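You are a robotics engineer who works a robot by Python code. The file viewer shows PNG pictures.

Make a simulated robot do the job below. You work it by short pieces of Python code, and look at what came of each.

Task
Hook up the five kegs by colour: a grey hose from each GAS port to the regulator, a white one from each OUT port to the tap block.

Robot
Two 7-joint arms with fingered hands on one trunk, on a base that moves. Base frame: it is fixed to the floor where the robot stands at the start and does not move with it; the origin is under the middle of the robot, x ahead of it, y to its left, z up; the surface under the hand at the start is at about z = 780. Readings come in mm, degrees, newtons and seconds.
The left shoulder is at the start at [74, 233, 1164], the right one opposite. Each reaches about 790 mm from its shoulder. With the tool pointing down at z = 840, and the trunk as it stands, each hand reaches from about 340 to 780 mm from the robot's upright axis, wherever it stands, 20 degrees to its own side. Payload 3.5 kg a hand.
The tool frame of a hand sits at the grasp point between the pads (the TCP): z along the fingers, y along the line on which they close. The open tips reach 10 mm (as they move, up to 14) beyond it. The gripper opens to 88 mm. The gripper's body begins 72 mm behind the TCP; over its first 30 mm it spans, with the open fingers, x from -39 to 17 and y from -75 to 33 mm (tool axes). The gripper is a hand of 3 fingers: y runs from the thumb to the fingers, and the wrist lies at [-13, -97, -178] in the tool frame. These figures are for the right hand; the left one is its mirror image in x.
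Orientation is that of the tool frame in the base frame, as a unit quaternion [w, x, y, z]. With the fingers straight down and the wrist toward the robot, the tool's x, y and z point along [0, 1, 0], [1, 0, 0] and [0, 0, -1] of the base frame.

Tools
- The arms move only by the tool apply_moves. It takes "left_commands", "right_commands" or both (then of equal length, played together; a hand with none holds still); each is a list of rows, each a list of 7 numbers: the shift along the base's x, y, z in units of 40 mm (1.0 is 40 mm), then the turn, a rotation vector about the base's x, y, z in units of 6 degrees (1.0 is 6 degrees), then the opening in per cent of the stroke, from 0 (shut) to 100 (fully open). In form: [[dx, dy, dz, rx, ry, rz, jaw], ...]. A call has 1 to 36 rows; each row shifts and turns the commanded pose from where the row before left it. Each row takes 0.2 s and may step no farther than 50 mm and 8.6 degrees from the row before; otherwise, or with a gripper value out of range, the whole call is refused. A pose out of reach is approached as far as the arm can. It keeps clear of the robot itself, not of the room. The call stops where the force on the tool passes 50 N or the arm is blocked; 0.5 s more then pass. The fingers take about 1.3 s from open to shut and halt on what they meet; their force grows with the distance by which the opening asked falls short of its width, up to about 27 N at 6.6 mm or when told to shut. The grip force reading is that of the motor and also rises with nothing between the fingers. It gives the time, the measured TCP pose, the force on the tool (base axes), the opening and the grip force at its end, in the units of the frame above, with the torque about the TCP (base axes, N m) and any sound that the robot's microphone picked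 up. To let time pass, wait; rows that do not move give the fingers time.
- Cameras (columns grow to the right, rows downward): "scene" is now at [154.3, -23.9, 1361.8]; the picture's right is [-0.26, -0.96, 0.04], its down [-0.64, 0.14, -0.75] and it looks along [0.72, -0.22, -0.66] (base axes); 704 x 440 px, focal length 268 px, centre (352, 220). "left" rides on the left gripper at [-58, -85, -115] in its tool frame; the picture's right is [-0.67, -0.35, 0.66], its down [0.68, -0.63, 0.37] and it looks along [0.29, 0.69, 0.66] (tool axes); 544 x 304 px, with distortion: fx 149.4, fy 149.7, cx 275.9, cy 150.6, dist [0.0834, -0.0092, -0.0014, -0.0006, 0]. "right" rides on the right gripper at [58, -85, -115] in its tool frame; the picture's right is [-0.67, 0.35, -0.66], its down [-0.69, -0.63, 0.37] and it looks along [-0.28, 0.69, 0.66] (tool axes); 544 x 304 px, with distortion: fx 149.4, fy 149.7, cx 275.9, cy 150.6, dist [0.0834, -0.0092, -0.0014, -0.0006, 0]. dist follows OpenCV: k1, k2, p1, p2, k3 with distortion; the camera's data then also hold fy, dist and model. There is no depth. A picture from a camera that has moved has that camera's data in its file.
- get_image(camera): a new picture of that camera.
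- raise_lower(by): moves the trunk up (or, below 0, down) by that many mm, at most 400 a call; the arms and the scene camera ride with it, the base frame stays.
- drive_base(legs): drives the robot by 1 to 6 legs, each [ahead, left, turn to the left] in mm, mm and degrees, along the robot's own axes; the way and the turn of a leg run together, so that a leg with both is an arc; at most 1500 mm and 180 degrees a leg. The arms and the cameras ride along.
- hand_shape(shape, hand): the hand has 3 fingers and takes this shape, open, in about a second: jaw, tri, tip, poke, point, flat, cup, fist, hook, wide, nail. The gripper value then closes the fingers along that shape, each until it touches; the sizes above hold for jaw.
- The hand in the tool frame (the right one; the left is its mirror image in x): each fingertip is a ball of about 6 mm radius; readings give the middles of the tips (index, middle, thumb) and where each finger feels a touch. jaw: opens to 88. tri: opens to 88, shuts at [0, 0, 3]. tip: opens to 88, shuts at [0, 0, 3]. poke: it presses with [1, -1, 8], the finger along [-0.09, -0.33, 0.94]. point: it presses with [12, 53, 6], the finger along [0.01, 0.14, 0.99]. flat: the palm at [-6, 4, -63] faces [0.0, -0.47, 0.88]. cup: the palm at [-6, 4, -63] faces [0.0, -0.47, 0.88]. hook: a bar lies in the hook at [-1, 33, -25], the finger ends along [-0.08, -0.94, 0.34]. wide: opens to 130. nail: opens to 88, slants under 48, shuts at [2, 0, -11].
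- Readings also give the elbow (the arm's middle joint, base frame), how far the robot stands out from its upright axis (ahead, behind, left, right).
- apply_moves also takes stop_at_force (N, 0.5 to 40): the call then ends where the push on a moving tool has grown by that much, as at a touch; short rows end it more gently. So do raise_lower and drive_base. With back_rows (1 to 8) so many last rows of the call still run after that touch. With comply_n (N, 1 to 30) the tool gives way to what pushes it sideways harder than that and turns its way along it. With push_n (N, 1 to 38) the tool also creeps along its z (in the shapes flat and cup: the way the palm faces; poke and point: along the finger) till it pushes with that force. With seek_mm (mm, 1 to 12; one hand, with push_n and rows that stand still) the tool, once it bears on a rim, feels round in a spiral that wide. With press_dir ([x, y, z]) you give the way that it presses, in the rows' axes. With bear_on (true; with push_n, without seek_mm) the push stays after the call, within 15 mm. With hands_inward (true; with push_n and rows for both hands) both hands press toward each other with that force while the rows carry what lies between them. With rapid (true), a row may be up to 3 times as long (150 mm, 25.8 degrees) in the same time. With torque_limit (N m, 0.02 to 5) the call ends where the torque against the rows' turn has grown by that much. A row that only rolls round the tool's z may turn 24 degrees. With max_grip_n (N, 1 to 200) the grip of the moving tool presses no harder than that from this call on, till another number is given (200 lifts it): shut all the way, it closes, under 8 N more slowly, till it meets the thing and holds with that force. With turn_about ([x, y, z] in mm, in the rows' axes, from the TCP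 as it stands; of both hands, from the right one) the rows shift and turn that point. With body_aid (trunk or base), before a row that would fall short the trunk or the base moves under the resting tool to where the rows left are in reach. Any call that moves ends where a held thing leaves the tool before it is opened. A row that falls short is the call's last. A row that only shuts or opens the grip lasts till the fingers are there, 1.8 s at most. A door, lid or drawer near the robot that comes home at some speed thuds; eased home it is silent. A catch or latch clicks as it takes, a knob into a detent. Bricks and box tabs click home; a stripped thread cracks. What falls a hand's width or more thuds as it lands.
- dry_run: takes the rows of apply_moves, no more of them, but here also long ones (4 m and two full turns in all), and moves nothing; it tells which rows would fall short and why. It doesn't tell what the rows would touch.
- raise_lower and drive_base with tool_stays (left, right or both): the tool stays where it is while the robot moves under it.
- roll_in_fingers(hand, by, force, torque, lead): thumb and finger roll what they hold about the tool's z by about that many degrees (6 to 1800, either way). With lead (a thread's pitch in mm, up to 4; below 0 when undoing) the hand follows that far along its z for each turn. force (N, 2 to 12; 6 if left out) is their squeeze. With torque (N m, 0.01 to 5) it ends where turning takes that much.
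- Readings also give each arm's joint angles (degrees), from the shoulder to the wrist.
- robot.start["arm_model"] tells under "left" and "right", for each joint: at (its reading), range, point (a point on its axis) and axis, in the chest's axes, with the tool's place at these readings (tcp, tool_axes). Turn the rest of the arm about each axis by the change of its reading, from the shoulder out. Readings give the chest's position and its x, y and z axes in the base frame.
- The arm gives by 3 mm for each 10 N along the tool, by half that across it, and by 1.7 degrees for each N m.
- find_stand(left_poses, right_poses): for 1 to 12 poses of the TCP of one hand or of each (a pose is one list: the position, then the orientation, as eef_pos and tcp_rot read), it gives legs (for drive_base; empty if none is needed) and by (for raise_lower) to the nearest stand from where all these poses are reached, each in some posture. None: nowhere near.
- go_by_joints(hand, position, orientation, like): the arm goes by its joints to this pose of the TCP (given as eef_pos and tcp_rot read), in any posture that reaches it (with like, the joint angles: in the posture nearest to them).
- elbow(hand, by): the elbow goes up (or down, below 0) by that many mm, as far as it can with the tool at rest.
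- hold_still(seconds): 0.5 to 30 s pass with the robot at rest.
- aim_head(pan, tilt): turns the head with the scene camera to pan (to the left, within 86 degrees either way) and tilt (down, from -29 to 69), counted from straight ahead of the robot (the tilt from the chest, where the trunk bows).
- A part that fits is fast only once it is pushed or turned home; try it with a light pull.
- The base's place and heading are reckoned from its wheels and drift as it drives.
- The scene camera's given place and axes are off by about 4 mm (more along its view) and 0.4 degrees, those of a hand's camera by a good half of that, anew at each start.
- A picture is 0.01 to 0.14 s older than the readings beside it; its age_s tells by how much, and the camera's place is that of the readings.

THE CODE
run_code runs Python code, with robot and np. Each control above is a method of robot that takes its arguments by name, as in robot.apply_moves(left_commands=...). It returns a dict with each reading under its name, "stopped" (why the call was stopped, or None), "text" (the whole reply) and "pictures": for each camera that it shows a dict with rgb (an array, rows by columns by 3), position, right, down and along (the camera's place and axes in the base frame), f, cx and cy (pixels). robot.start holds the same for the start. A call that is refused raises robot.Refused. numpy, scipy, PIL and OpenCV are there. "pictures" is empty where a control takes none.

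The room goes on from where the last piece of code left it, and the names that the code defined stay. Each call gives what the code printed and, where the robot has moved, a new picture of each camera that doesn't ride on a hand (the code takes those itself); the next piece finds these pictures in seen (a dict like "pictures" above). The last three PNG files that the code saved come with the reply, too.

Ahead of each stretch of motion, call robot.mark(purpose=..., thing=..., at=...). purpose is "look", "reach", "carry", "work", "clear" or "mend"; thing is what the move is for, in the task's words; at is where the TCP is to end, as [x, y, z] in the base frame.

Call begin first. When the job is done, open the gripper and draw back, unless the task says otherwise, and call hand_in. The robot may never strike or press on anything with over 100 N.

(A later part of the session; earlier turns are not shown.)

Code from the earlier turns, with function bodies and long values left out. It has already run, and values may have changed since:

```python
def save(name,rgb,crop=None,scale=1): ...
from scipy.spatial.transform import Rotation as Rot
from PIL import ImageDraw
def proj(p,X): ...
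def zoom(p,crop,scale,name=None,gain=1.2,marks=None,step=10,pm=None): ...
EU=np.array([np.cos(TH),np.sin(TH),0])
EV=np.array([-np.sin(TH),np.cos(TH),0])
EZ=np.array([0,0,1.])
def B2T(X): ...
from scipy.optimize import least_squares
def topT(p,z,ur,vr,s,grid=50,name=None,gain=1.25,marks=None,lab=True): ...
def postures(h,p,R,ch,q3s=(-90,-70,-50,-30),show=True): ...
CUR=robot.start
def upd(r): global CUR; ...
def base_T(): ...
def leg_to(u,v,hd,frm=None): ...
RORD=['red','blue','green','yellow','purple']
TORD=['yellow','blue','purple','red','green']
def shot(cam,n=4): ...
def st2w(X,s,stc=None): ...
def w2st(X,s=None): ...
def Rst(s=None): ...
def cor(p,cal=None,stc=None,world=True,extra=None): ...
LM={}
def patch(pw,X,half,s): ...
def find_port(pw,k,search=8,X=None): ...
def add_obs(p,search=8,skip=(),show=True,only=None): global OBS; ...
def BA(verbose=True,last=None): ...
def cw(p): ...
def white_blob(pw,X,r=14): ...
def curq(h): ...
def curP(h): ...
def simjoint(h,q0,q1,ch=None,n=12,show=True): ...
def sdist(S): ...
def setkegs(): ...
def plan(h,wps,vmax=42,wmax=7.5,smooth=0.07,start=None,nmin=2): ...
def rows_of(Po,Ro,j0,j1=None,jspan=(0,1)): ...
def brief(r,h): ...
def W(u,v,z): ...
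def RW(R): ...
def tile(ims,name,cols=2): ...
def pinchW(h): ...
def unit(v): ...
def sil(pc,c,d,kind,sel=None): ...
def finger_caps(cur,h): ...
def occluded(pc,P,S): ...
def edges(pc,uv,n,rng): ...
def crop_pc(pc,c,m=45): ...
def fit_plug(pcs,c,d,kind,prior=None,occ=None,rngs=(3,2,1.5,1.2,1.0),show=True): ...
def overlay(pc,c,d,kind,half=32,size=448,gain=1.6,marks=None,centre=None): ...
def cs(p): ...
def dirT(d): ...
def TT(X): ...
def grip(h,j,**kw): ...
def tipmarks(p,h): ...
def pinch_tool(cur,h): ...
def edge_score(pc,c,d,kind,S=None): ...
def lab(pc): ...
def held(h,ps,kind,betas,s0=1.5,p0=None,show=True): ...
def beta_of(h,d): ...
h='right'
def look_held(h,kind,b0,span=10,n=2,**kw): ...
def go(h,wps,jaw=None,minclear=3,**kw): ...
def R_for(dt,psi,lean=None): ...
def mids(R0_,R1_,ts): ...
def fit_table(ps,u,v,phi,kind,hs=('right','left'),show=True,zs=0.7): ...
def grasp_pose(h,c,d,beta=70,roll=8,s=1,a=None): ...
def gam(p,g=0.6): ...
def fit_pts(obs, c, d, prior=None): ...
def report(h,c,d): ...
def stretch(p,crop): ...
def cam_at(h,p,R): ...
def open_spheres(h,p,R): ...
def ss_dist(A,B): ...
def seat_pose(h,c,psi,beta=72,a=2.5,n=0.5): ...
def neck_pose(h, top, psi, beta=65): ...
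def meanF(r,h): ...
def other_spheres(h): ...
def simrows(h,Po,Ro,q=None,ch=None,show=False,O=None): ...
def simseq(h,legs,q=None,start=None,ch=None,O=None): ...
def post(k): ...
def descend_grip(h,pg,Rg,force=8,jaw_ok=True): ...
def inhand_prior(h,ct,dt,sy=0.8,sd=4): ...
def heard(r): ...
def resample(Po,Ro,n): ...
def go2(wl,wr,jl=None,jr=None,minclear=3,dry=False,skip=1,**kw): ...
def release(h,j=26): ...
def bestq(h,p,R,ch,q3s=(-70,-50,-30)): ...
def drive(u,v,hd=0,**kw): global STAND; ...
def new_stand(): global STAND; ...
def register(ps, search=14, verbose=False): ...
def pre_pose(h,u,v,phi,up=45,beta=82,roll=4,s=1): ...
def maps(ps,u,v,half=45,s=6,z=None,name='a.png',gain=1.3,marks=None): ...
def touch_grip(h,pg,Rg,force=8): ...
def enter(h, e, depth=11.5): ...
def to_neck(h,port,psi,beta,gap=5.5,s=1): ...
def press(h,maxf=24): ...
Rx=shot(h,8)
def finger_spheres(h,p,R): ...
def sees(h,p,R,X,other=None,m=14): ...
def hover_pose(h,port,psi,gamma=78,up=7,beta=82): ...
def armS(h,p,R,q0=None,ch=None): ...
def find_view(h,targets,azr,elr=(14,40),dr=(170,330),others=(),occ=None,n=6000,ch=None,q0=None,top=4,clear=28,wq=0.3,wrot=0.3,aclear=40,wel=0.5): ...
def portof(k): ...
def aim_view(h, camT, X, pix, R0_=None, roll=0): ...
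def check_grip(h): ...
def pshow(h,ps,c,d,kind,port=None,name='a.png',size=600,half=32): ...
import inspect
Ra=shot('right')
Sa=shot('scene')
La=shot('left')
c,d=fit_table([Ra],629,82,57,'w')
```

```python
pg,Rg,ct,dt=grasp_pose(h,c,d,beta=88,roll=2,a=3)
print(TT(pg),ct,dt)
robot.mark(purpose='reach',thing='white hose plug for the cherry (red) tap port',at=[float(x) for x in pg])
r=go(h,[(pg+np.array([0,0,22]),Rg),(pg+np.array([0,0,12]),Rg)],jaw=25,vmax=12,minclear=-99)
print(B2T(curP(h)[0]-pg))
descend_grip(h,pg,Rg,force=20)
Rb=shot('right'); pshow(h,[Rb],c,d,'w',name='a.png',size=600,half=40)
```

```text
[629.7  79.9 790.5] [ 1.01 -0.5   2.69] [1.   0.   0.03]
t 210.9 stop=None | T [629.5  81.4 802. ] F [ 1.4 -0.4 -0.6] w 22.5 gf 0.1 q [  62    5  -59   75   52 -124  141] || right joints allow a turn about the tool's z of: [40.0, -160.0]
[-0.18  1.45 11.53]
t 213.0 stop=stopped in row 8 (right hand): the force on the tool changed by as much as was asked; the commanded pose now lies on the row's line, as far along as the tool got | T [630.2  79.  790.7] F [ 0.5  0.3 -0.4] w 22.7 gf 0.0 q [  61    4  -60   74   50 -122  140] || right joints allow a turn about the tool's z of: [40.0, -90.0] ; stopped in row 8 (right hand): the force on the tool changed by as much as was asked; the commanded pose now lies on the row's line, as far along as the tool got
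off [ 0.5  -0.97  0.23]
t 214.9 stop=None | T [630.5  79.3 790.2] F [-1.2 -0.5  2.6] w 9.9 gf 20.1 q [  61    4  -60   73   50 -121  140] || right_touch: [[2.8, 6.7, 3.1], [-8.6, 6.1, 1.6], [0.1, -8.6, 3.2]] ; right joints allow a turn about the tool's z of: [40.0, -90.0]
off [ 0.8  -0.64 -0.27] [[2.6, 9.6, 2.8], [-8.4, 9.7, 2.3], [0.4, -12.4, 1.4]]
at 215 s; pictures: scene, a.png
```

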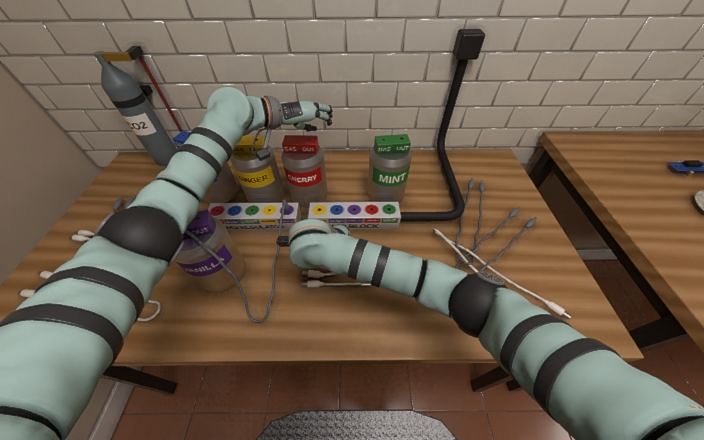

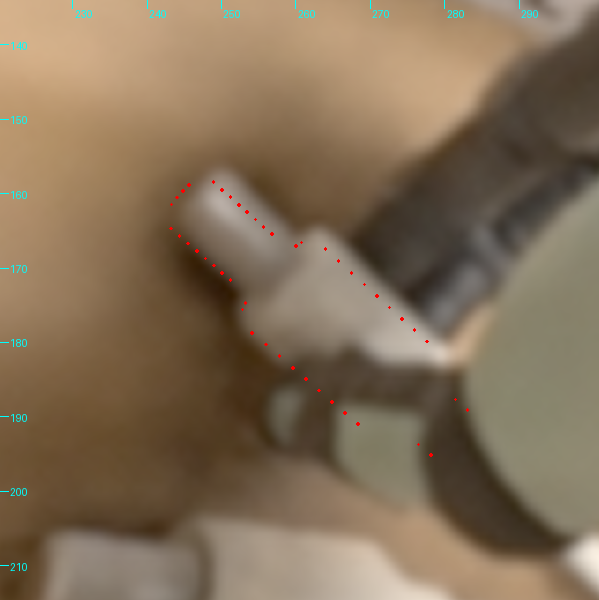

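```python
port=portof('Tred')
p0,R0_=curP(h)
for psi in(-10,0,10):
    ph,Rh=hover_pose(h,port,psi,gamma=78,up=12,beta=88)
    m=mids(R0_,Rh,[.05,.45,.85])
    wps=[(p0+np.array([0,0,25]),m[0]),(p0*.7+ph*.3+np.array([0,0,62]),m[1]),(p0*.25+ph*.75+np.array([0,0,30]),m[2]),(ph,Rh)]
    simseq(h,[('carry%d'%psi,wps)])
    print(TT(ph))
```

```text
carry-10 19 {'qend': array([  96.,   31., -126.,   90.,   -8.,  -68.,   84.]), 'err': 0.0, 'marg': 21, 'clear': (28, 'table', 2)}
[736.4  -8.4 871. ]
carry0 20 {'qend': array([  97.,   33., -130.,   88.,  -24.,  -62.,   92.]), 'err': 0.0, 'marg': 17, 'clear': (27, 'table', 2)}
[736.4  -8.  871. ]
carry10 21 {'qend': array([  98.,   34., -133.,   85.,  -43.,  -58.,  105.]), 'err': 0.0, 'marg': 14, 'clear': (27, 'table', 2)}
[736.3  -7.7 871. ]
at 215 s; pictures: none, as the robot has not moved
```

```python
ph,Rh=hover_pose(h,port,0,gamma=80,up=12,beta=88)
m=mids(R0_,Rh,[.05,.45,.85])
wps=[(p0+np.array([0,0,25]),m[0]),(p0*.7+ph*.3+np.array([0,0,62]),m[1]),(p0*.25+ph*.75+np.array([0,0,30]),m[2]),(ph,Rh)]
robot.mark(purpose='carry',thing='white hose plug to the cherry (red) tap port',at=[float(x) for x in ph])
r=go(h,wps,vmax=25,wmax=6)
print(CUR['right_fingertips'])
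Rb=shot('right'); Lb=shot('left'); Sb=shot('scene')
pp,RR=curP(h); c=pp+RR@np.array([1,-1.3,2.5]); d=RR@dt
pshow(h,[Rb,Lb,Sb],c,d,'w',port=port,name='a.png',size=520,half=40)
```

```text
t 220.4 stop=None | T [733.4  -8.8 870.4] F [ 0.5 -0.   0. ] w 9.8 gf 19.8 q [  94   34 -126   89  -26  -63   88] || right_touch: [[3.4, 8.2, 3.0], [-9.4, 5.3, 1.3], [3.0, -6.5, 1.4]] ; right joints allow a turn about the tool's z of: [120.0, -110.0]
[[1.4, 10.9, 3.3], [-9.0, 7.3, 1.7], [3.4, -9.7, 2.5]]
at 223 s; pictures: scene, a.png
```

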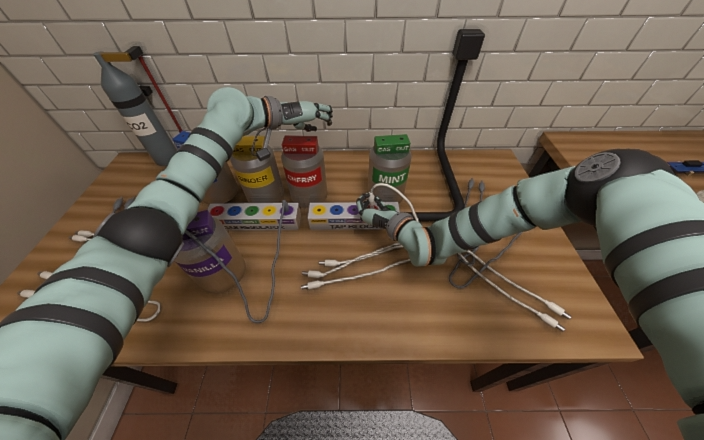

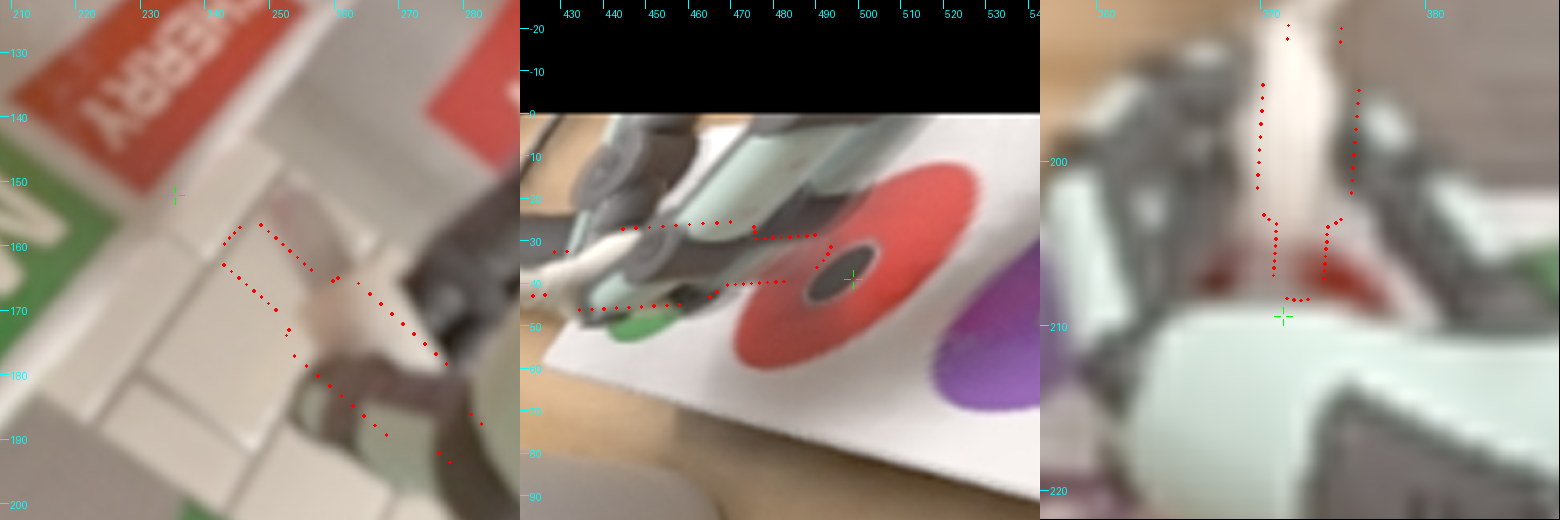

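```python
tile([zoom(gam(Rb,.8),(220,125,320,225),7,gain=1.3),zoom(gam(Lb,.8),(400,0,540,100),5,gain=1.2),zoom(gam(Sb,.8),(335,170,425,260),7.5,gain=1.2)],'a.png',3)
save('b.png',gam(Rb,.8)['rgb'],scale=2.5)
save('c.png',gam(Lb,.8)['rgb'],scale=2.5)
```

```text
at 223 s; pictures: b.png, c.png
```

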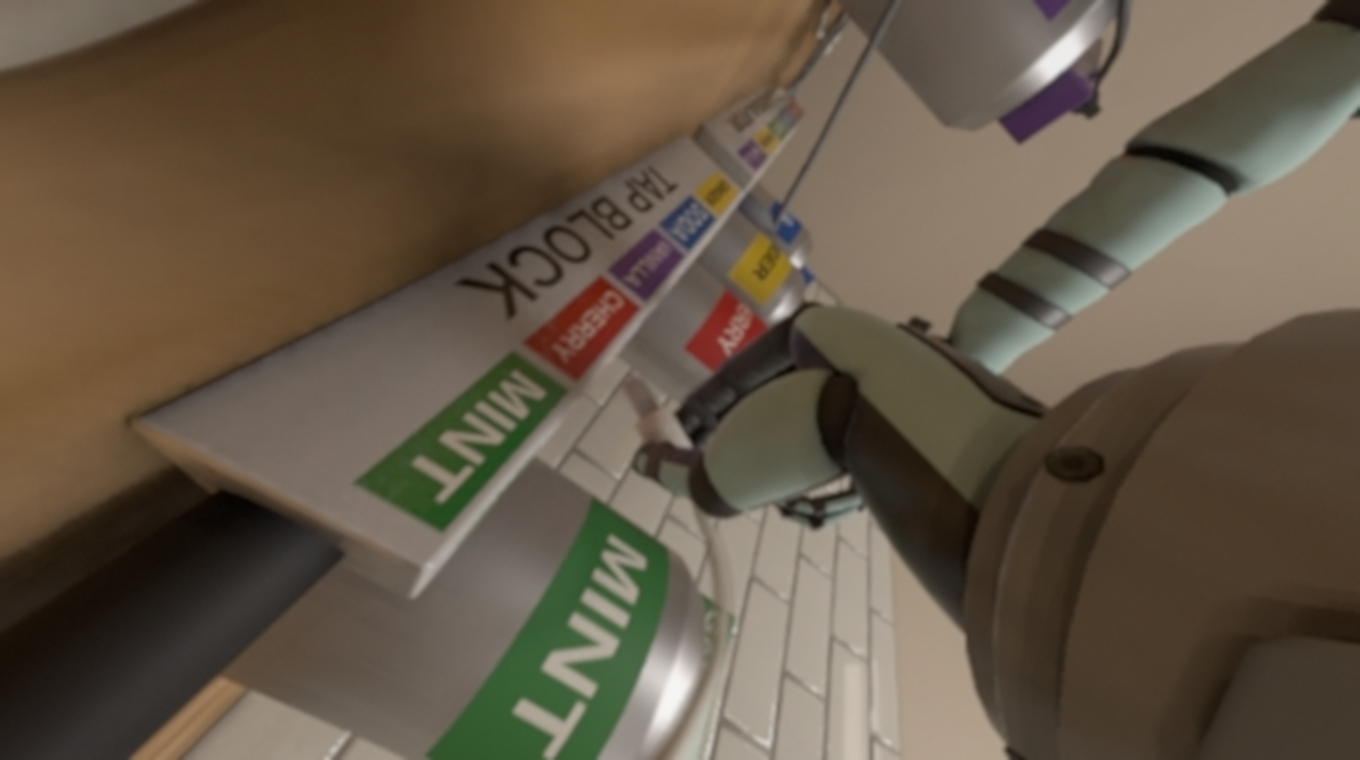

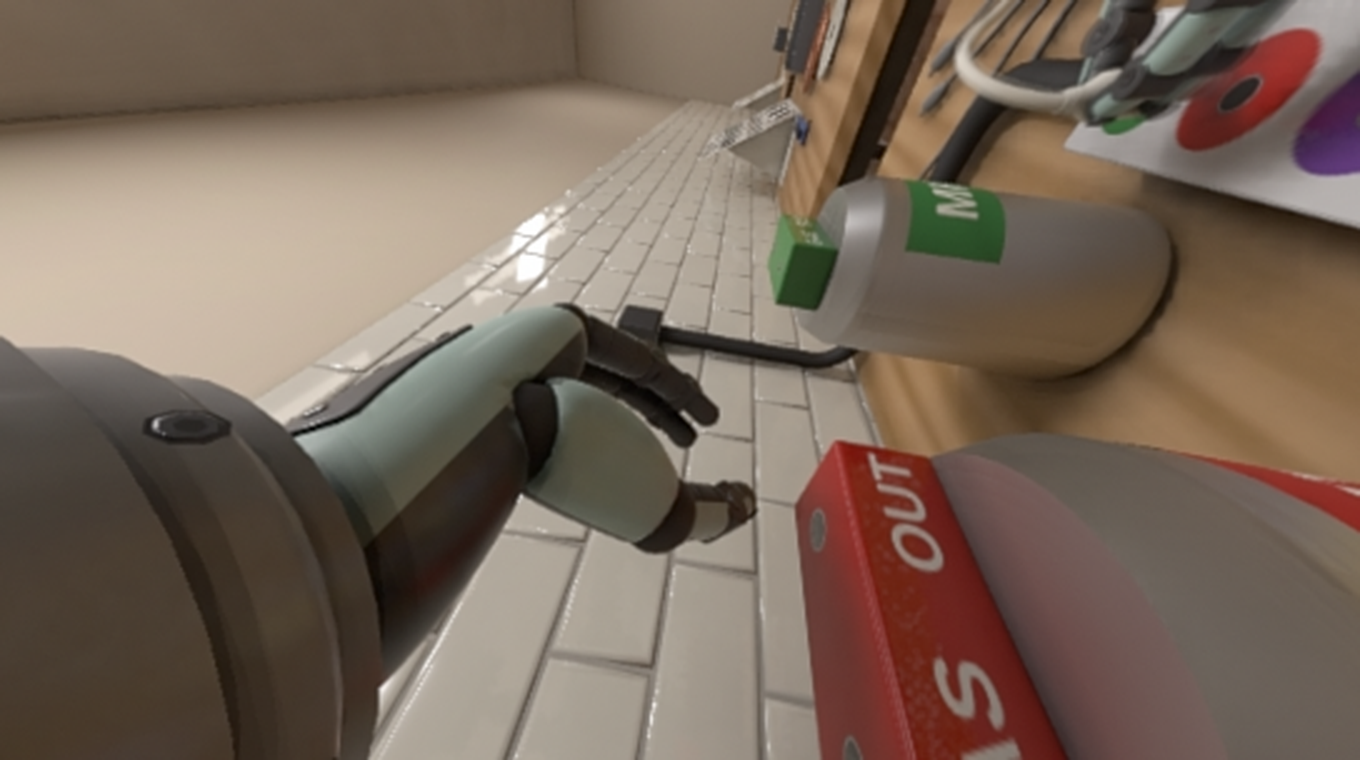

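View /tmp/a.png

```text
The path /tmp/a.png does not exist. Please provide a valid path.
```

```python
tile([zoom(gam(Rb,.8),(220,125,320,225),7,gain=1.3),zoom(gam(Sb,.8),(335,170,425,260),7.5,gain=1.2)],'d.png',2)
zoom(gam(Lb,.8),(400,0,540,80),9,gain=1.3,name='e.png')
print(r['text'])
```

```text
t: 220.4
left_eef_pos: [835.1, -189.5, 1004.5]
left_tcp_rot: [0.275, 0.92, -0.076, 0.269]
left_force: [0.9, -0.2, 0.3]
left_ft_torque: [0.03, 0.02, 0.01]
left_grip_width: 24.9
left_grip_force: 0.1
left_shape: jaw
left_fingertips: [[-4.8, 19.2, 4.2], [9.1, 19.4, 3.0], [-0.6, -19.6, 2.6]]
left_joint angles: [73.3, 25.9, -23.7, 42.3, 117.2, -58.4, -79.8]
left_elbow: [545.8, 139.2, 1065.8]
right_eef_pos: [680.0, -264.0, 870.4]
right_tcp_rot: [0.633, 0.137, 0.753, -0.113]
right_force: [0.5, -0.2, 0.0]
right_ft_torque: [0.03, 0.02, 0.01]
right_grip_width: 9.8
right_grip_force: 19.8
right_shape: jaw
right_fingertips: [[1.4, 10.9, 3.3], [-9.0, 7.3, 1.7], [3.4, -9.7, 2.5]]
right_touch: [[3.4, 8.2, 3.0], [-9.4, 5.3, 1.3], [3.0, -6.5, 1.4]]
right_joint angles: [94.3, 34.5, -126.2, 89.4, -25.8, -63.0, 88.4]
right_elbow: [354.4, -409.0, 1146.1]
right joints allow a turn about the tool's z of: [120.0, -110.0]
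trunk travel left (down, up): [-225.0, 229.0]
robot x, y, heading: [112.3, -1.6, -20.4]
stands out: [763.0, 237.0, 360.0, 369.0]
chest position: [125.3, -6.5, 1148.4]
chest axes: [[0.9272, -0.3463, -0.143], [0.3498, 0.9368, -0.0003], [0.1341, -0.0497, 0.9897]]
head pan, tilt: [0.0, 42.1]
at 223 s; pictures: d.png, e.png
```

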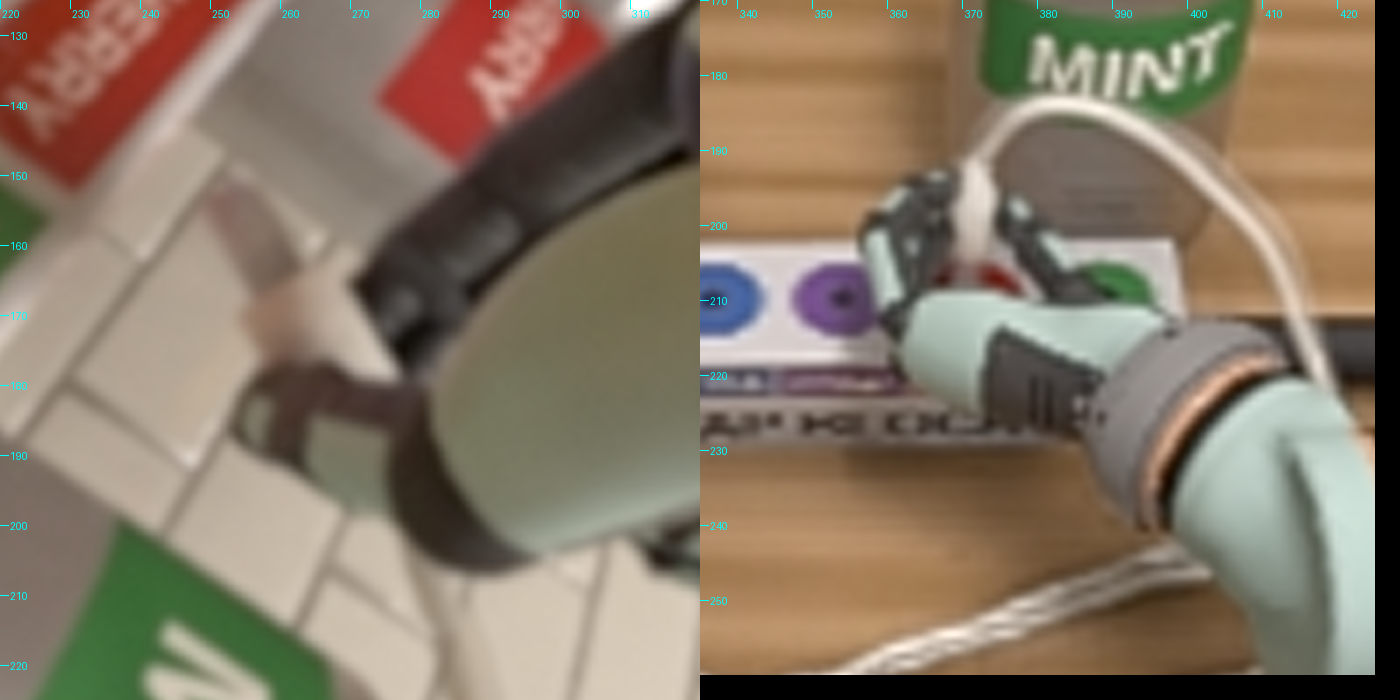

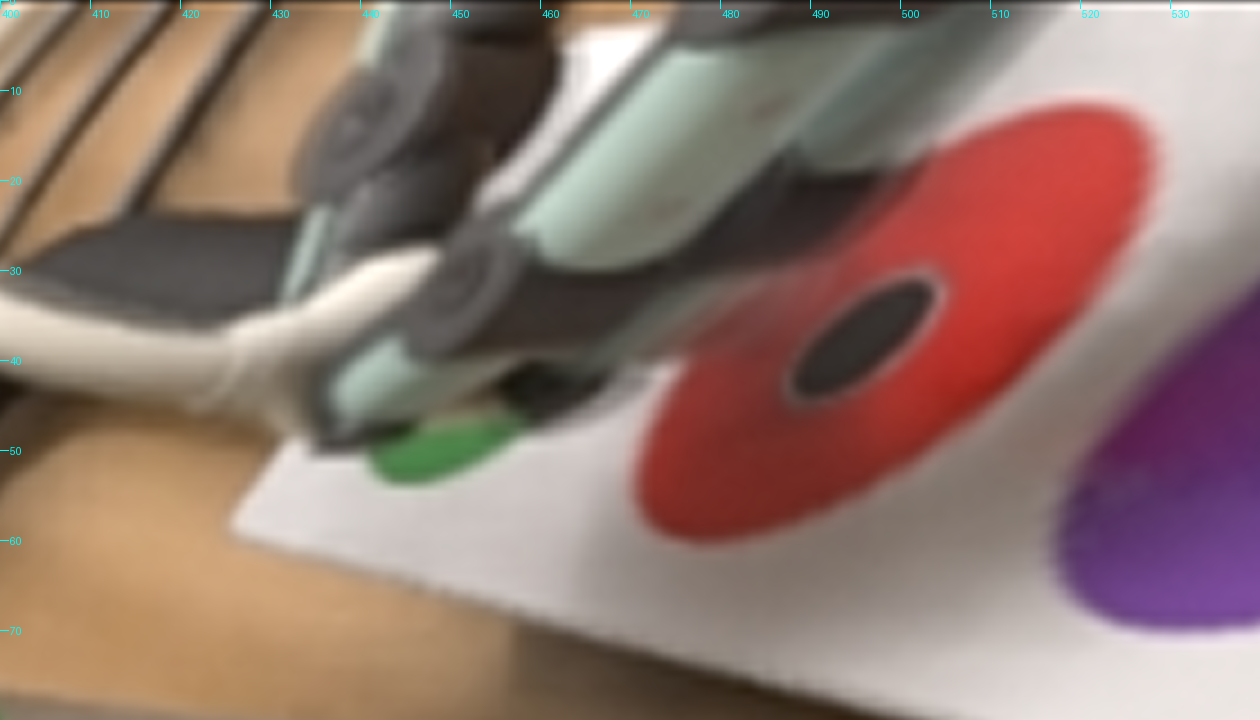

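```python
obs=[(cs(Rb),28,(252.3,153.8),.7),(cs(Rb),12.5,(261.5,169),.7),(cs(Lb),-24,(425.5,40),1.5),(cs(Sb),-24,(372,191.3),.7),(cs(Sb),10,(372,202.5),1.0)]
c,d=fit_pts(obs,c,d,prior=lambda c,d:(RR.T@(c-pp)-np.array([1,0,2.5]))/np.array([3,1.5,3]))
report(h,c,d); print(TT(port))
pshow(h,[Rb,Lb,Sb],c,d,'w',port=port,name='a.png',size=520,half=40)
```

```text
res [-0.3  2.1  0.2 -3.1 -1.1  0.2  0.9 -0.6  0.3  0.8]
c tool [ 1.32  0.07 -1.38] beta 101 ytilt -1 tip [722.   -8.9 844.2] dir [-0.36 -0.01 -0.93]
[734.5  -8.3 829.5]
at 223 s; pictures: a.png
```

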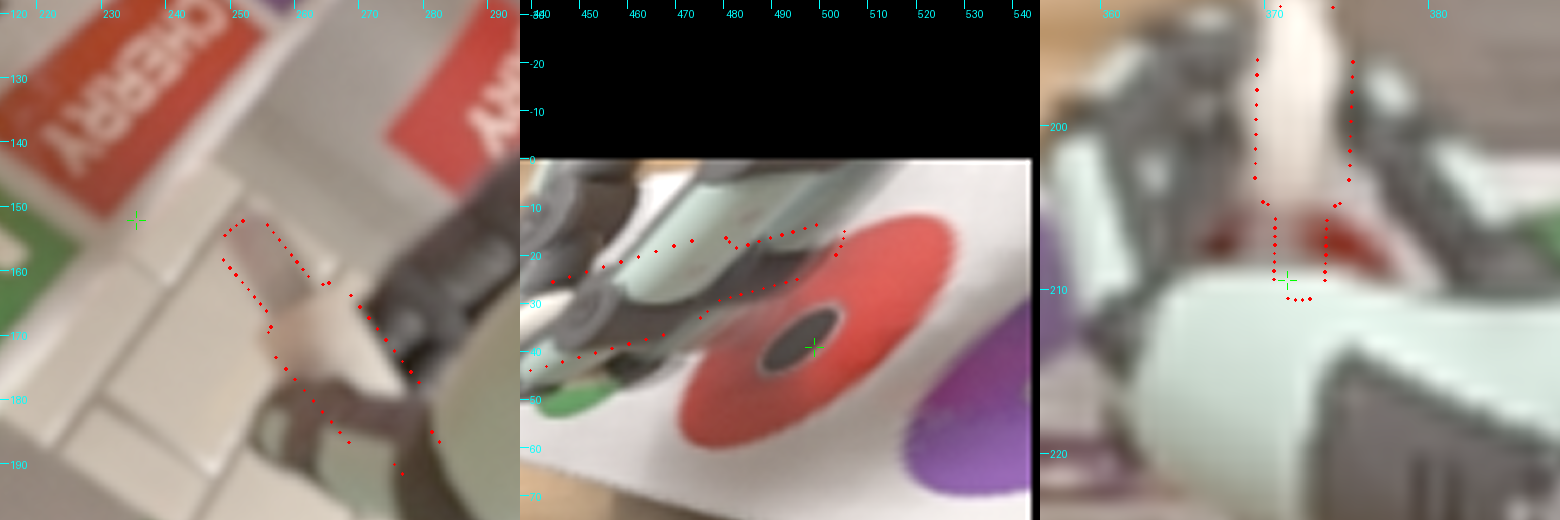

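```python
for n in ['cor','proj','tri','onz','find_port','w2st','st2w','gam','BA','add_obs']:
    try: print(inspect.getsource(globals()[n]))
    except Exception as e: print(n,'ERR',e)
print({k:B2T(v).round(1) for k,v in LM.items()})
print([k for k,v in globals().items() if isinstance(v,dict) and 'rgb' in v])
save('b.png',gam(Ra,.8)['rgb'],scale=2.5)
```

```text
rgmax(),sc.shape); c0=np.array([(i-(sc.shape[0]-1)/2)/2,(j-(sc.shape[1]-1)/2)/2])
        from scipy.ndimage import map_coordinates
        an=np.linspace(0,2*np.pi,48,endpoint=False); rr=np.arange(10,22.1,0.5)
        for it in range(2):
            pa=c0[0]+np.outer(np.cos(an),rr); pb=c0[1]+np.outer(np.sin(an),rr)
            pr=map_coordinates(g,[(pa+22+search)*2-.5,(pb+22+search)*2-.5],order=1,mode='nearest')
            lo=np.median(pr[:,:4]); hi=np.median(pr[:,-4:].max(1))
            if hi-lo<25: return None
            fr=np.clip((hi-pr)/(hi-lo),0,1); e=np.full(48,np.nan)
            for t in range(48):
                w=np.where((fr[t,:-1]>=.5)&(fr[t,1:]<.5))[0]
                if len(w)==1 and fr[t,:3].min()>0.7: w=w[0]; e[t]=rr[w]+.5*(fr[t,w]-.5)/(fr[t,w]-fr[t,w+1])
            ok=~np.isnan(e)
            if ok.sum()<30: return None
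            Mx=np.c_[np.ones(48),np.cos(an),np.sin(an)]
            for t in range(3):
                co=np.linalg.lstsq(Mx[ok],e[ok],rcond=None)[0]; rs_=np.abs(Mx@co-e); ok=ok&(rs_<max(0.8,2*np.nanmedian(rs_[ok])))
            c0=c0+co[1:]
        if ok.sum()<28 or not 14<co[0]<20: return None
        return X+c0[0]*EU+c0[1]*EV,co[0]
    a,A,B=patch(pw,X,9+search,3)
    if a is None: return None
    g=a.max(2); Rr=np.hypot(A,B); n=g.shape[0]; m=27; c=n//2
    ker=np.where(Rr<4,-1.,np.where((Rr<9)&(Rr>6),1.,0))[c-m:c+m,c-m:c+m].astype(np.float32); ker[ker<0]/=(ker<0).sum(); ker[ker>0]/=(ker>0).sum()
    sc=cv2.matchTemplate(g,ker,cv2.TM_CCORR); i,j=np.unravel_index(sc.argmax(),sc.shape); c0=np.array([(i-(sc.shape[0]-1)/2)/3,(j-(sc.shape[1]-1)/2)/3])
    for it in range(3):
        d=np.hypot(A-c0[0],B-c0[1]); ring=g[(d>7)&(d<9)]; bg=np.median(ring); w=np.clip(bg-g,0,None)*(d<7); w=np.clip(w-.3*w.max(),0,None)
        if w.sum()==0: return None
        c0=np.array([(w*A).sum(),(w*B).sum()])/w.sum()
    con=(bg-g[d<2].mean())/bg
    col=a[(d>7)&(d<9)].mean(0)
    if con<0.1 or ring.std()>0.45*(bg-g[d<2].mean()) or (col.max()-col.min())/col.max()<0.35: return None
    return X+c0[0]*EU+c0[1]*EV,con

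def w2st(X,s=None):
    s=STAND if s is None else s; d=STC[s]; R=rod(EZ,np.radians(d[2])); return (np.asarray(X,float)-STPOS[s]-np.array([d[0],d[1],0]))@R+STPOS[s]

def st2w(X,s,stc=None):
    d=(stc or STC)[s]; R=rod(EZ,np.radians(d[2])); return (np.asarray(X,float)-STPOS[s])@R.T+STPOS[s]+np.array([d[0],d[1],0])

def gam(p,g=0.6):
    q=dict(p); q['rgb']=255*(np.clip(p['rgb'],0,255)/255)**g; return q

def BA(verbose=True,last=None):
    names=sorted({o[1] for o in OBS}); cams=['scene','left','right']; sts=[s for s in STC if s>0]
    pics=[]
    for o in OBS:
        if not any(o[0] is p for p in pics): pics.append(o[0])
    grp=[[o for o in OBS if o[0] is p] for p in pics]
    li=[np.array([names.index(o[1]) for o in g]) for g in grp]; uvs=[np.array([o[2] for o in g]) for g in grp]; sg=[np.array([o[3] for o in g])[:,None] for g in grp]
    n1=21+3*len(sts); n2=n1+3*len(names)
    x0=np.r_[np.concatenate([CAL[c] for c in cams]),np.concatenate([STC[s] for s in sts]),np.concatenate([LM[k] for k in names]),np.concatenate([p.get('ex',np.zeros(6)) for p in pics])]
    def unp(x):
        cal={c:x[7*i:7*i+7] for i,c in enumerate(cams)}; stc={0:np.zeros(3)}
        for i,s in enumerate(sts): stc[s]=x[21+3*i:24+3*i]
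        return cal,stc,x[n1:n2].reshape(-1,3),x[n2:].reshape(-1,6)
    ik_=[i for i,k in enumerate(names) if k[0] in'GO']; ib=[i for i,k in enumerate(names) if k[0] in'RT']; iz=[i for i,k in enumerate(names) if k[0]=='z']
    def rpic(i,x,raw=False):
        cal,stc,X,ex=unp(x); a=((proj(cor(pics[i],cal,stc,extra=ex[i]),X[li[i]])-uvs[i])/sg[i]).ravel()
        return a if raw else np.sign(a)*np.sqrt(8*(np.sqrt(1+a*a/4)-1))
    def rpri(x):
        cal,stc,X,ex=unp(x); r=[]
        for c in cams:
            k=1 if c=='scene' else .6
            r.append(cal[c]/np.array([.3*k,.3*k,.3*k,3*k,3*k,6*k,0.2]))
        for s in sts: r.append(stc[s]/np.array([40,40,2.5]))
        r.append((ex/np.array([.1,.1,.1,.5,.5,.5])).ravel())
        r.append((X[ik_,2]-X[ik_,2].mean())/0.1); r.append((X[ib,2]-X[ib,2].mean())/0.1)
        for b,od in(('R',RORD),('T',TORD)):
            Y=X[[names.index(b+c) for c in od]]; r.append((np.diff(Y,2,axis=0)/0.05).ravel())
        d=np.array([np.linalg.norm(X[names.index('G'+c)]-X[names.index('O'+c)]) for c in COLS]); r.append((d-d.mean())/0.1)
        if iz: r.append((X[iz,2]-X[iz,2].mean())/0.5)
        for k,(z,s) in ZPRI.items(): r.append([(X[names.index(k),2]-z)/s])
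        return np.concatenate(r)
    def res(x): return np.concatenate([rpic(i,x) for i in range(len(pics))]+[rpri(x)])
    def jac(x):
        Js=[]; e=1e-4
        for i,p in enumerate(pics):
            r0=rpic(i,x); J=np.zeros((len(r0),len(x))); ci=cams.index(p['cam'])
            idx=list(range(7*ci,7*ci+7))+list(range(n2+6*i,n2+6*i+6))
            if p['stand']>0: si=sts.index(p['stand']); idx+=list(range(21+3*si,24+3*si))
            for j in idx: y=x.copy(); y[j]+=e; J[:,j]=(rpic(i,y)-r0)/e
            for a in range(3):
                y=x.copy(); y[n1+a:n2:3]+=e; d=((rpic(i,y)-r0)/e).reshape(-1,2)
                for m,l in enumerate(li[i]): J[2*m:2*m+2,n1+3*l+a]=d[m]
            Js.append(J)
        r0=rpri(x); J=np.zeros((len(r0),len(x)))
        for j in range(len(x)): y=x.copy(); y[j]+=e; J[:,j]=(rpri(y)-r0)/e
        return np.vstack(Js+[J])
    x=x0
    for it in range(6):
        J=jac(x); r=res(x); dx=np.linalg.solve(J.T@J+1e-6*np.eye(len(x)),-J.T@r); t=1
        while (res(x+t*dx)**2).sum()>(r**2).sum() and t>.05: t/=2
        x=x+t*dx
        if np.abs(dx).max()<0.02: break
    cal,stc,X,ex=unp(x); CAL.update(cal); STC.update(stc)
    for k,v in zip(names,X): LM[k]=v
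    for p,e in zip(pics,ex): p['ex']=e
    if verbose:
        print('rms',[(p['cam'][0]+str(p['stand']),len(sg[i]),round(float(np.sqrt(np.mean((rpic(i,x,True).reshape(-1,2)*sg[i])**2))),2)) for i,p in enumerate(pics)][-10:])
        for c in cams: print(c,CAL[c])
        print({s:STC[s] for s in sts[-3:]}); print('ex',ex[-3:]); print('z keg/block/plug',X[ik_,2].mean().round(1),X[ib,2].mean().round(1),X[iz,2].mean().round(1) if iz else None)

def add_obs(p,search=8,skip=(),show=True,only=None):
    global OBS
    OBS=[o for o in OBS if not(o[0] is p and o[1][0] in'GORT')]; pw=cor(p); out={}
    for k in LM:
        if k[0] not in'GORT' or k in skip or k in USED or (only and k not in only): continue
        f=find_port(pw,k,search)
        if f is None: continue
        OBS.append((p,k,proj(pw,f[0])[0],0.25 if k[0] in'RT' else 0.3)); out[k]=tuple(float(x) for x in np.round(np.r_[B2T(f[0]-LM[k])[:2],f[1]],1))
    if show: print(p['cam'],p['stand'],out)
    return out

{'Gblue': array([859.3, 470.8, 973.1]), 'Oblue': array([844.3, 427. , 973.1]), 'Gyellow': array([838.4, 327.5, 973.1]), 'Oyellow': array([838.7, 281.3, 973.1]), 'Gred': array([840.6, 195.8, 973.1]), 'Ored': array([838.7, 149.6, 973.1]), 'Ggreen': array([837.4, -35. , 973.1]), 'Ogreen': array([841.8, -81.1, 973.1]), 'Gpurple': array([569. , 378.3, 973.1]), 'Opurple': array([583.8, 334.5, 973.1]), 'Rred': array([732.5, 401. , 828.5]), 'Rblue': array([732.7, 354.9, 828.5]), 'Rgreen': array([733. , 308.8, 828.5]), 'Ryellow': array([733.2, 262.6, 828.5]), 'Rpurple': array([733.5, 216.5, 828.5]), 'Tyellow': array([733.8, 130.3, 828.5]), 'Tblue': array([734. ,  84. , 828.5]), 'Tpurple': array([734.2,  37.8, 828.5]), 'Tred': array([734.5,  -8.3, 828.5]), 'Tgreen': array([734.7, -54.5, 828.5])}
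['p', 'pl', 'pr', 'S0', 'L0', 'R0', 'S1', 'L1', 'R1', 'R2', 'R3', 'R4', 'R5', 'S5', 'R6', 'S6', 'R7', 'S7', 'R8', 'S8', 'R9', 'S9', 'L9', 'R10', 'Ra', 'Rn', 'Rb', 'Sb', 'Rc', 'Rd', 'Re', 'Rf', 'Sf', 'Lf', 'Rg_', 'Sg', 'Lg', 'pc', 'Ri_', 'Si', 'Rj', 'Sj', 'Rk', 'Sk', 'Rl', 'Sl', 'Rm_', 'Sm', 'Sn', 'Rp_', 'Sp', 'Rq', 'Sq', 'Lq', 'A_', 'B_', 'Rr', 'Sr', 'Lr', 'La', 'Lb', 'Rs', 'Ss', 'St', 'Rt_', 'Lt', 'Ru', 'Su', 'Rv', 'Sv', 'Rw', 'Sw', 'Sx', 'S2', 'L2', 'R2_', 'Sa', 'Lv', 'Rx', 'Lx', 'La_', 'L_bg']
at 223 s; pictures: b.png
```

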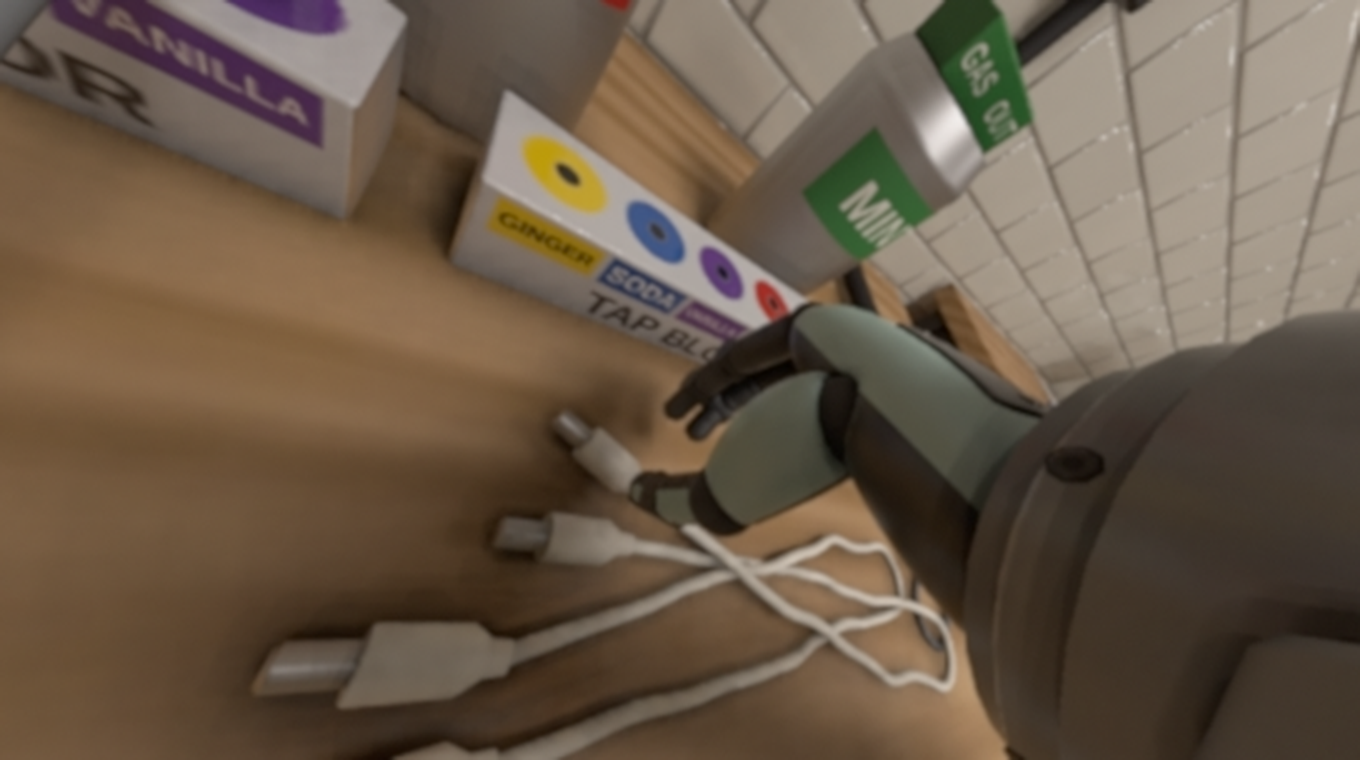

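```python
from scipy.ndimage import map_coordinates
BP=np.array([30.,122.,17.5,21.,-3.,-17.])  # half depth, half length, disc radius, label half width, label top, label bottom
def bframe(b):
    od=RORD if b=='R' else TORD; Y=np.array([LM[b+c] for c in od]); e=unit(Y[0]-Y[-1]); e=e*np.sign(e@EV)
    o=Y.mean(0); A=np.stack([np.cross(e,EZ),e,EZ],1); return o,A,{c:(y-o)@e for c,y in zip(od,Y)}
def bsamples(b,P):
    o,A,vs=bframe(b); D,Lh,rd,lw,z1,z2=P; X=[];N=[];K=[]
    for c,v in vs.items():
        for t in np.linspace(0,2*np.pi,20,endpoint=False): X.append([rd*np.cos(t),v+rd*np.sin(t),0]); N.append([np.cos(t),np.sin(t),0]); K.append(('disc',c))
        for t in np.linspace(-.85,.85,7):
            X.append([-D-.3,v+t*lw,z1]); N.append([0,0,1]); K.append(('lab',c)); X.append([-D-.3,v+t*lw,z2]); N.append([0,0,-1]); K.append(('lab',c))
        for t in np.linspace(.2,.8,4):
            for s in(1,-1): X.append([-D-.3,v+s*lw,z1+t*(z2-z1)]); N.append([0,s,0]); K.append(('lab',c))
    return o+np.array(X)@A.T,np.array(N)@A.T,K
HUE={'red':(1,0,0),'blue':(0,.35,1),'green':(.1,1,.25),'yellow':(1,.8,0),'purple':(.55,0,1)}
def edges_col(pc,X,N,K,rng):
    uv=proj(pc,X); im=np.asarray(pc['rgb'],np.float32); T=np.cross(N,np.array([[0,0,1.] if k[0]=='disc' else EU for k in K]))
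    t=proj(pc,X+.5*T)-uv; n=np.c_[-t[:,1],t[:,0]]; n/=np.linalg.norm(n,axis=1)[:,None]+1e-9; dn=((proj(pc,X+.5*N)-uv)*n).sum(1); n*=np.sign(dn)[:,None]; ppm=np.abs(dn)*2
    ss=np.arange(-rng-1.5,rng+1.51,.25); out=[]
    for i in range(len(X)):
        if not(3<uv[i,0]<im.shape[1]-3 and 3<uv[i,1]<im.shape[0]-3) or (X[i]-pc['position'])@pc['along']<20: continue
        if K[i][0]=='disc' and (pc['position']-X[i])[2]<.15*np.linalg.norm(pc['position']-X[i]): continue
        if K[i][0]=='lab' and (-(pc['position']-X[i])@EU<.2*np.linalg.norm(pc['position']-X[i]) or ppm[i]<.7): continue
        q=uv[i]+np.outer(ss,n[i])-.5; pr=np.stack([map_coordinates(im[...,c],[q[:,1],q[:,0]],order=1,mode='nearest') for c in range(3)],1)
        hv=np.array(HUE[K[i][1]],float); hv=unit(hv-hv.mean()); ch=(pr-pr.mean(1)[:,None])/ (pr.mean(1)[:,None]+20); g=ch@hv
        lum=pr.min(1); d=lum[8:]-lum[:-8]; j=np.argmax(d*(g[:-8]>g[8:])); 
        if j<1 or j>len(d)-2 or d[j]<10: continue
        if g[j]<.2 or g[j]-g[j+8]<.07 or g[j]<.75*np.linalg.norm(ch[j]): continue
        seg=lum[j:j+9]; f=np.clip((seg-seg[0])/(seg[-1]-seg[0]),0,1); e=ss[j]+2-np.trapezoid(f,dx=.25)
        out.append((i,uv[i]+e*n[i],n[i]))
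    return out
def moved(pc,x):
    q=dict(pc); R=Rot.from_rotvec(np.radians(x[3:6])).as_matrix(); q['position']=pc['position']+x[:3]
    for k in('right','down','along'): q[k]=R@np.asarray(pc[k])
    return q
def fit_block(ps,b,free=False,rngs=(5,3,2,1.5),srot=.2,show=True):
    global BP
    pcs=[cor(p) for p in ps]; x=np.zeros(6*len(ps)); P=BP.copy()
    for rng in rngs:
        X,N,K=bsamples(b,P); E=[edges_col(moved(pc,x[6*i:6*i+6]),X,N,K,rng*(.5 if ps[i]['cam']=='scene' else 1)) for i,pc in enumerate(pcs)]
        def res(y):
            PP=y[6*len(ps):] if free else P; X_=bsamples(b,PP)[0] if free else X; r=[]
            for i,pc in enumerate(pcs):
                if E[i]:
                    ii=[e[0] for e in E[i]]; r.append(((proj(moved(pc,y[6*i:6*i+6]),X_[ii])-np.array([e[1] for e in E[i]]))*np.array([e[2] for e in E[i]])).sum(1)/.4)
            r=np.concatenate(r); r=np.sign(r)*np.sqrt(2*np.log1p(r*r/2))
            return np.r_[r,(y[:6*len(ps)].reshape(-1,6)/np.array([3,3,3,srot,srot,srot])).ravel(),(PP-BP)/5]
        so=least_squares(res,np.r_[x,P] if free else x,x_scale=1,max_nfev=15); x=so.x[:6*len(ps)]
        if free: P=so.x[6*len(ps):]
    if show:
        for i,p in enumerate(ps): print(p['cam'],len(E[i]),'shift',B2T(x[6*i:6*i+3]).round(1),x[6*i+3:6*i+6].round(2))
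        print('rms',(np.std(so.fun)*.4).round(2),P.round(2))
    if free: BP=P
    return [moved(pc,x[6*i:6*i+6]) for i,pc in enumerate(pcs)],E
def bshow(pc,b,crop,scale,E=None):
    im=zoom(gam(pc,.8),crop,scale); d=ImageDraw.Draw(im); X=bsamples(b,BP)[0]
    for u,v in proj(pc,X): u=(u-crop[0])*scale; v=(v-crop[1])*scale; d.ellipse([u-1.5,v-1.5,u+1.5,v+1.5],fill=(0,255,255))
    for e in E or []: u=(e[1][0]-crop[0])*scale; v=(e[1][1]-crop[1])*scale; d.ellipse([u-1.5,v-1.5,u+1.5,v+1.5],fill=(255,0,255))
    return im
tile([bshow(cor(Ra),'T',(170,30,330,150),4.5),bshow(cor(Rb),'T',(130,50,310,230),4)],'a.png')
```

```text
at 223 s; pictures: a.png
```

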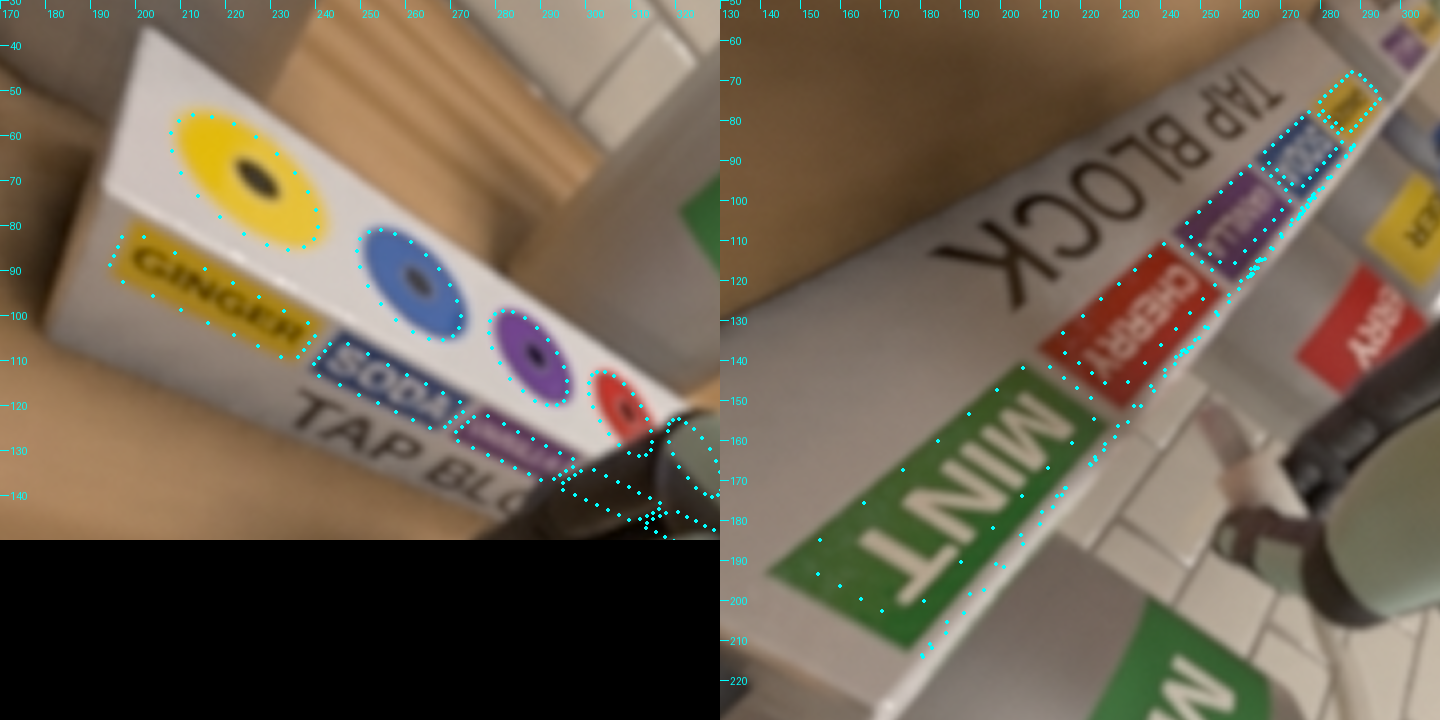

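```python
BP=np.array([30.,122.,17.8,22.,-2.,-17.])
o,A,vs=bframe('T')
pts=[('green',-1,5,(141.5,193)),('green',-1,4,(176.5,212.3)),('green',1,4,(226.5,155.3)),('green',1,5,(205.7,140.3)),('red',-1,5,(208.7,137.8)),('red',-1,4,(231,152)),('red',1,4,(255.7,121.5)),('red',1,5,(240,110))]
pc=cor(Rb)
def res(x): return np.r_[np.concatenate([proj(moved(pc,np.r_[x[:3],0,0,0]),o+A@np.array([-30.3,vs[c]+s*x[3],x[z]]))[0]-uv for c,s,z,uv in pts]),(x[4]+2)]
so=least_squares(res,[0,0,0,22,-2,-17]); print(so.x,B2T(so.x[:3]),so.fun.round(1))
BP[3:]=so.x[3:]
def fit_block(ps,b,free=False,rngs=(5,3,2,1.5),srot=.2,show=True,x0=None):
    global BP
    pcs=[cor(p) for p in ps]; x=np.zeros(6*len(ps)); P=BP.copy()
    for i,pc in enumerate(pcs):   # coarse search
        X,N,K=bsamples(b,P); best=(-1,)
        if ps[i]['cam']=='scene': continue
        for dx in [np.zeros(3)]+[3.5*s*e for e in(EU,EV,EZ) for s in(1,-1)]+[3*(s*EU+t*EV) for s in(1,-1) for t in(1,-1)]:
            n=len(edges_col(moved(pc,np.r_[dx,0,0,0]),X,N,K,1.5))
            if n>best[0]: best=(n,dx)
        x[6*i:6*i+3]=best[1]
    for rng in rngs:
        X,N,K=bsamples(b,P); E=[edges_col(moved(pc,x[6*i:6*i+6]),X,N,K,rng*(.5 if ps[i]['cam']=='scene' else 1)) for i,pc in enumerate(pcs)]
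        def res(y):
            PP=y[6*len(ps):] if free else P; X_=bsamples(b,PP)[0] if free else X; r=[]
            for i,pc in enumerate(pcs):
                if E[i]:
                    ii=[e[0] for e in E[i]]; r.append(((proj(moved(pc,y[6*i:6*i+6]),X_[ii])-np.array([e[1] for e in E[i]]))*np.array([e[2] for e in E[i]])).sum(1)/.4)
            r=np.concatenate(r); r=np.sign(r)*np.sqrt(2*np.log1p(r*r/2))
            return np.r_[r,(y[:6*len(ps)].reshape(-1,6)/np.array([3,3,3,srot,srot,srot])).ravel(),(PP-BP)/5]
        so=least_squares(res,np.r_[x,P] if free else x,x_scale=1,max_nfev=15); x=so.x[:6*len(ps)]
        if free: P=so.x[6*len(ps):]
    if show:
        for i,p in enumerate(ps): print(p['cam'],len(E[i]),'shift',B2T(x[6*i:6*i+3]).round(1),x[6*i+3:6*i+6].round(2))
        print('rms',(np.std(so.fun)*.4).round(2),P.round(2))
    if free: BP=P
    return [moved(pc,x[6*i:6*i+6]) for i,pc in enumerate(pcs)],E
pcs,E=fit_block([Ra,Rb,Sa,La,Lb,Sb,Rx],'T',free=True,rngs=(3,2,1.5,1.2))
tile([bshow(pcs[0],'T',(170,30,330,150),4.5,E[0]),bshow(pcs[1],'T',(130,50,310,230),4,E[1])],'a.png')
```

```text
[ -0.18   1.97  -1.12  21.24  -2.   -19.37] [-0.85  1.79 -1.12] [ 0.3 -0.1 -0.5 -0.   0.5  0.3 -0.3 -0.2  0.4 -0.8 -1.   0.2  0.3  1.   0.5 -0.2 -0. ]
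right 94 shift [-0.9  0.6 -2.6] [-0.18 -0.28  0.19]
right 51 shift [ 0.8  2.1 -1.6] [-0.05  0.03  0.06]
scene 88 shift [-1.7  0.3  1. ] [ 0.04 -0.07 -0.05]
left 46 shift [ 1.  -0.9 -2.8] [-0.09  0.1   0.21]
left 27 shift [ 0.2 -1.1 -5.1] [0.03 0.04 0.17]
scene 67 shift [-1.5  0.1  0.8] [-0.05 -0.04  0.07]
right 66 shift [0.1 1.4 0.6] [ 0.09 -0.03  0.14]
rms 0.19 [ 28.59 122.    17.78  21.04  -1.8  -19.66]
at 223 s; pictures: a.png
```

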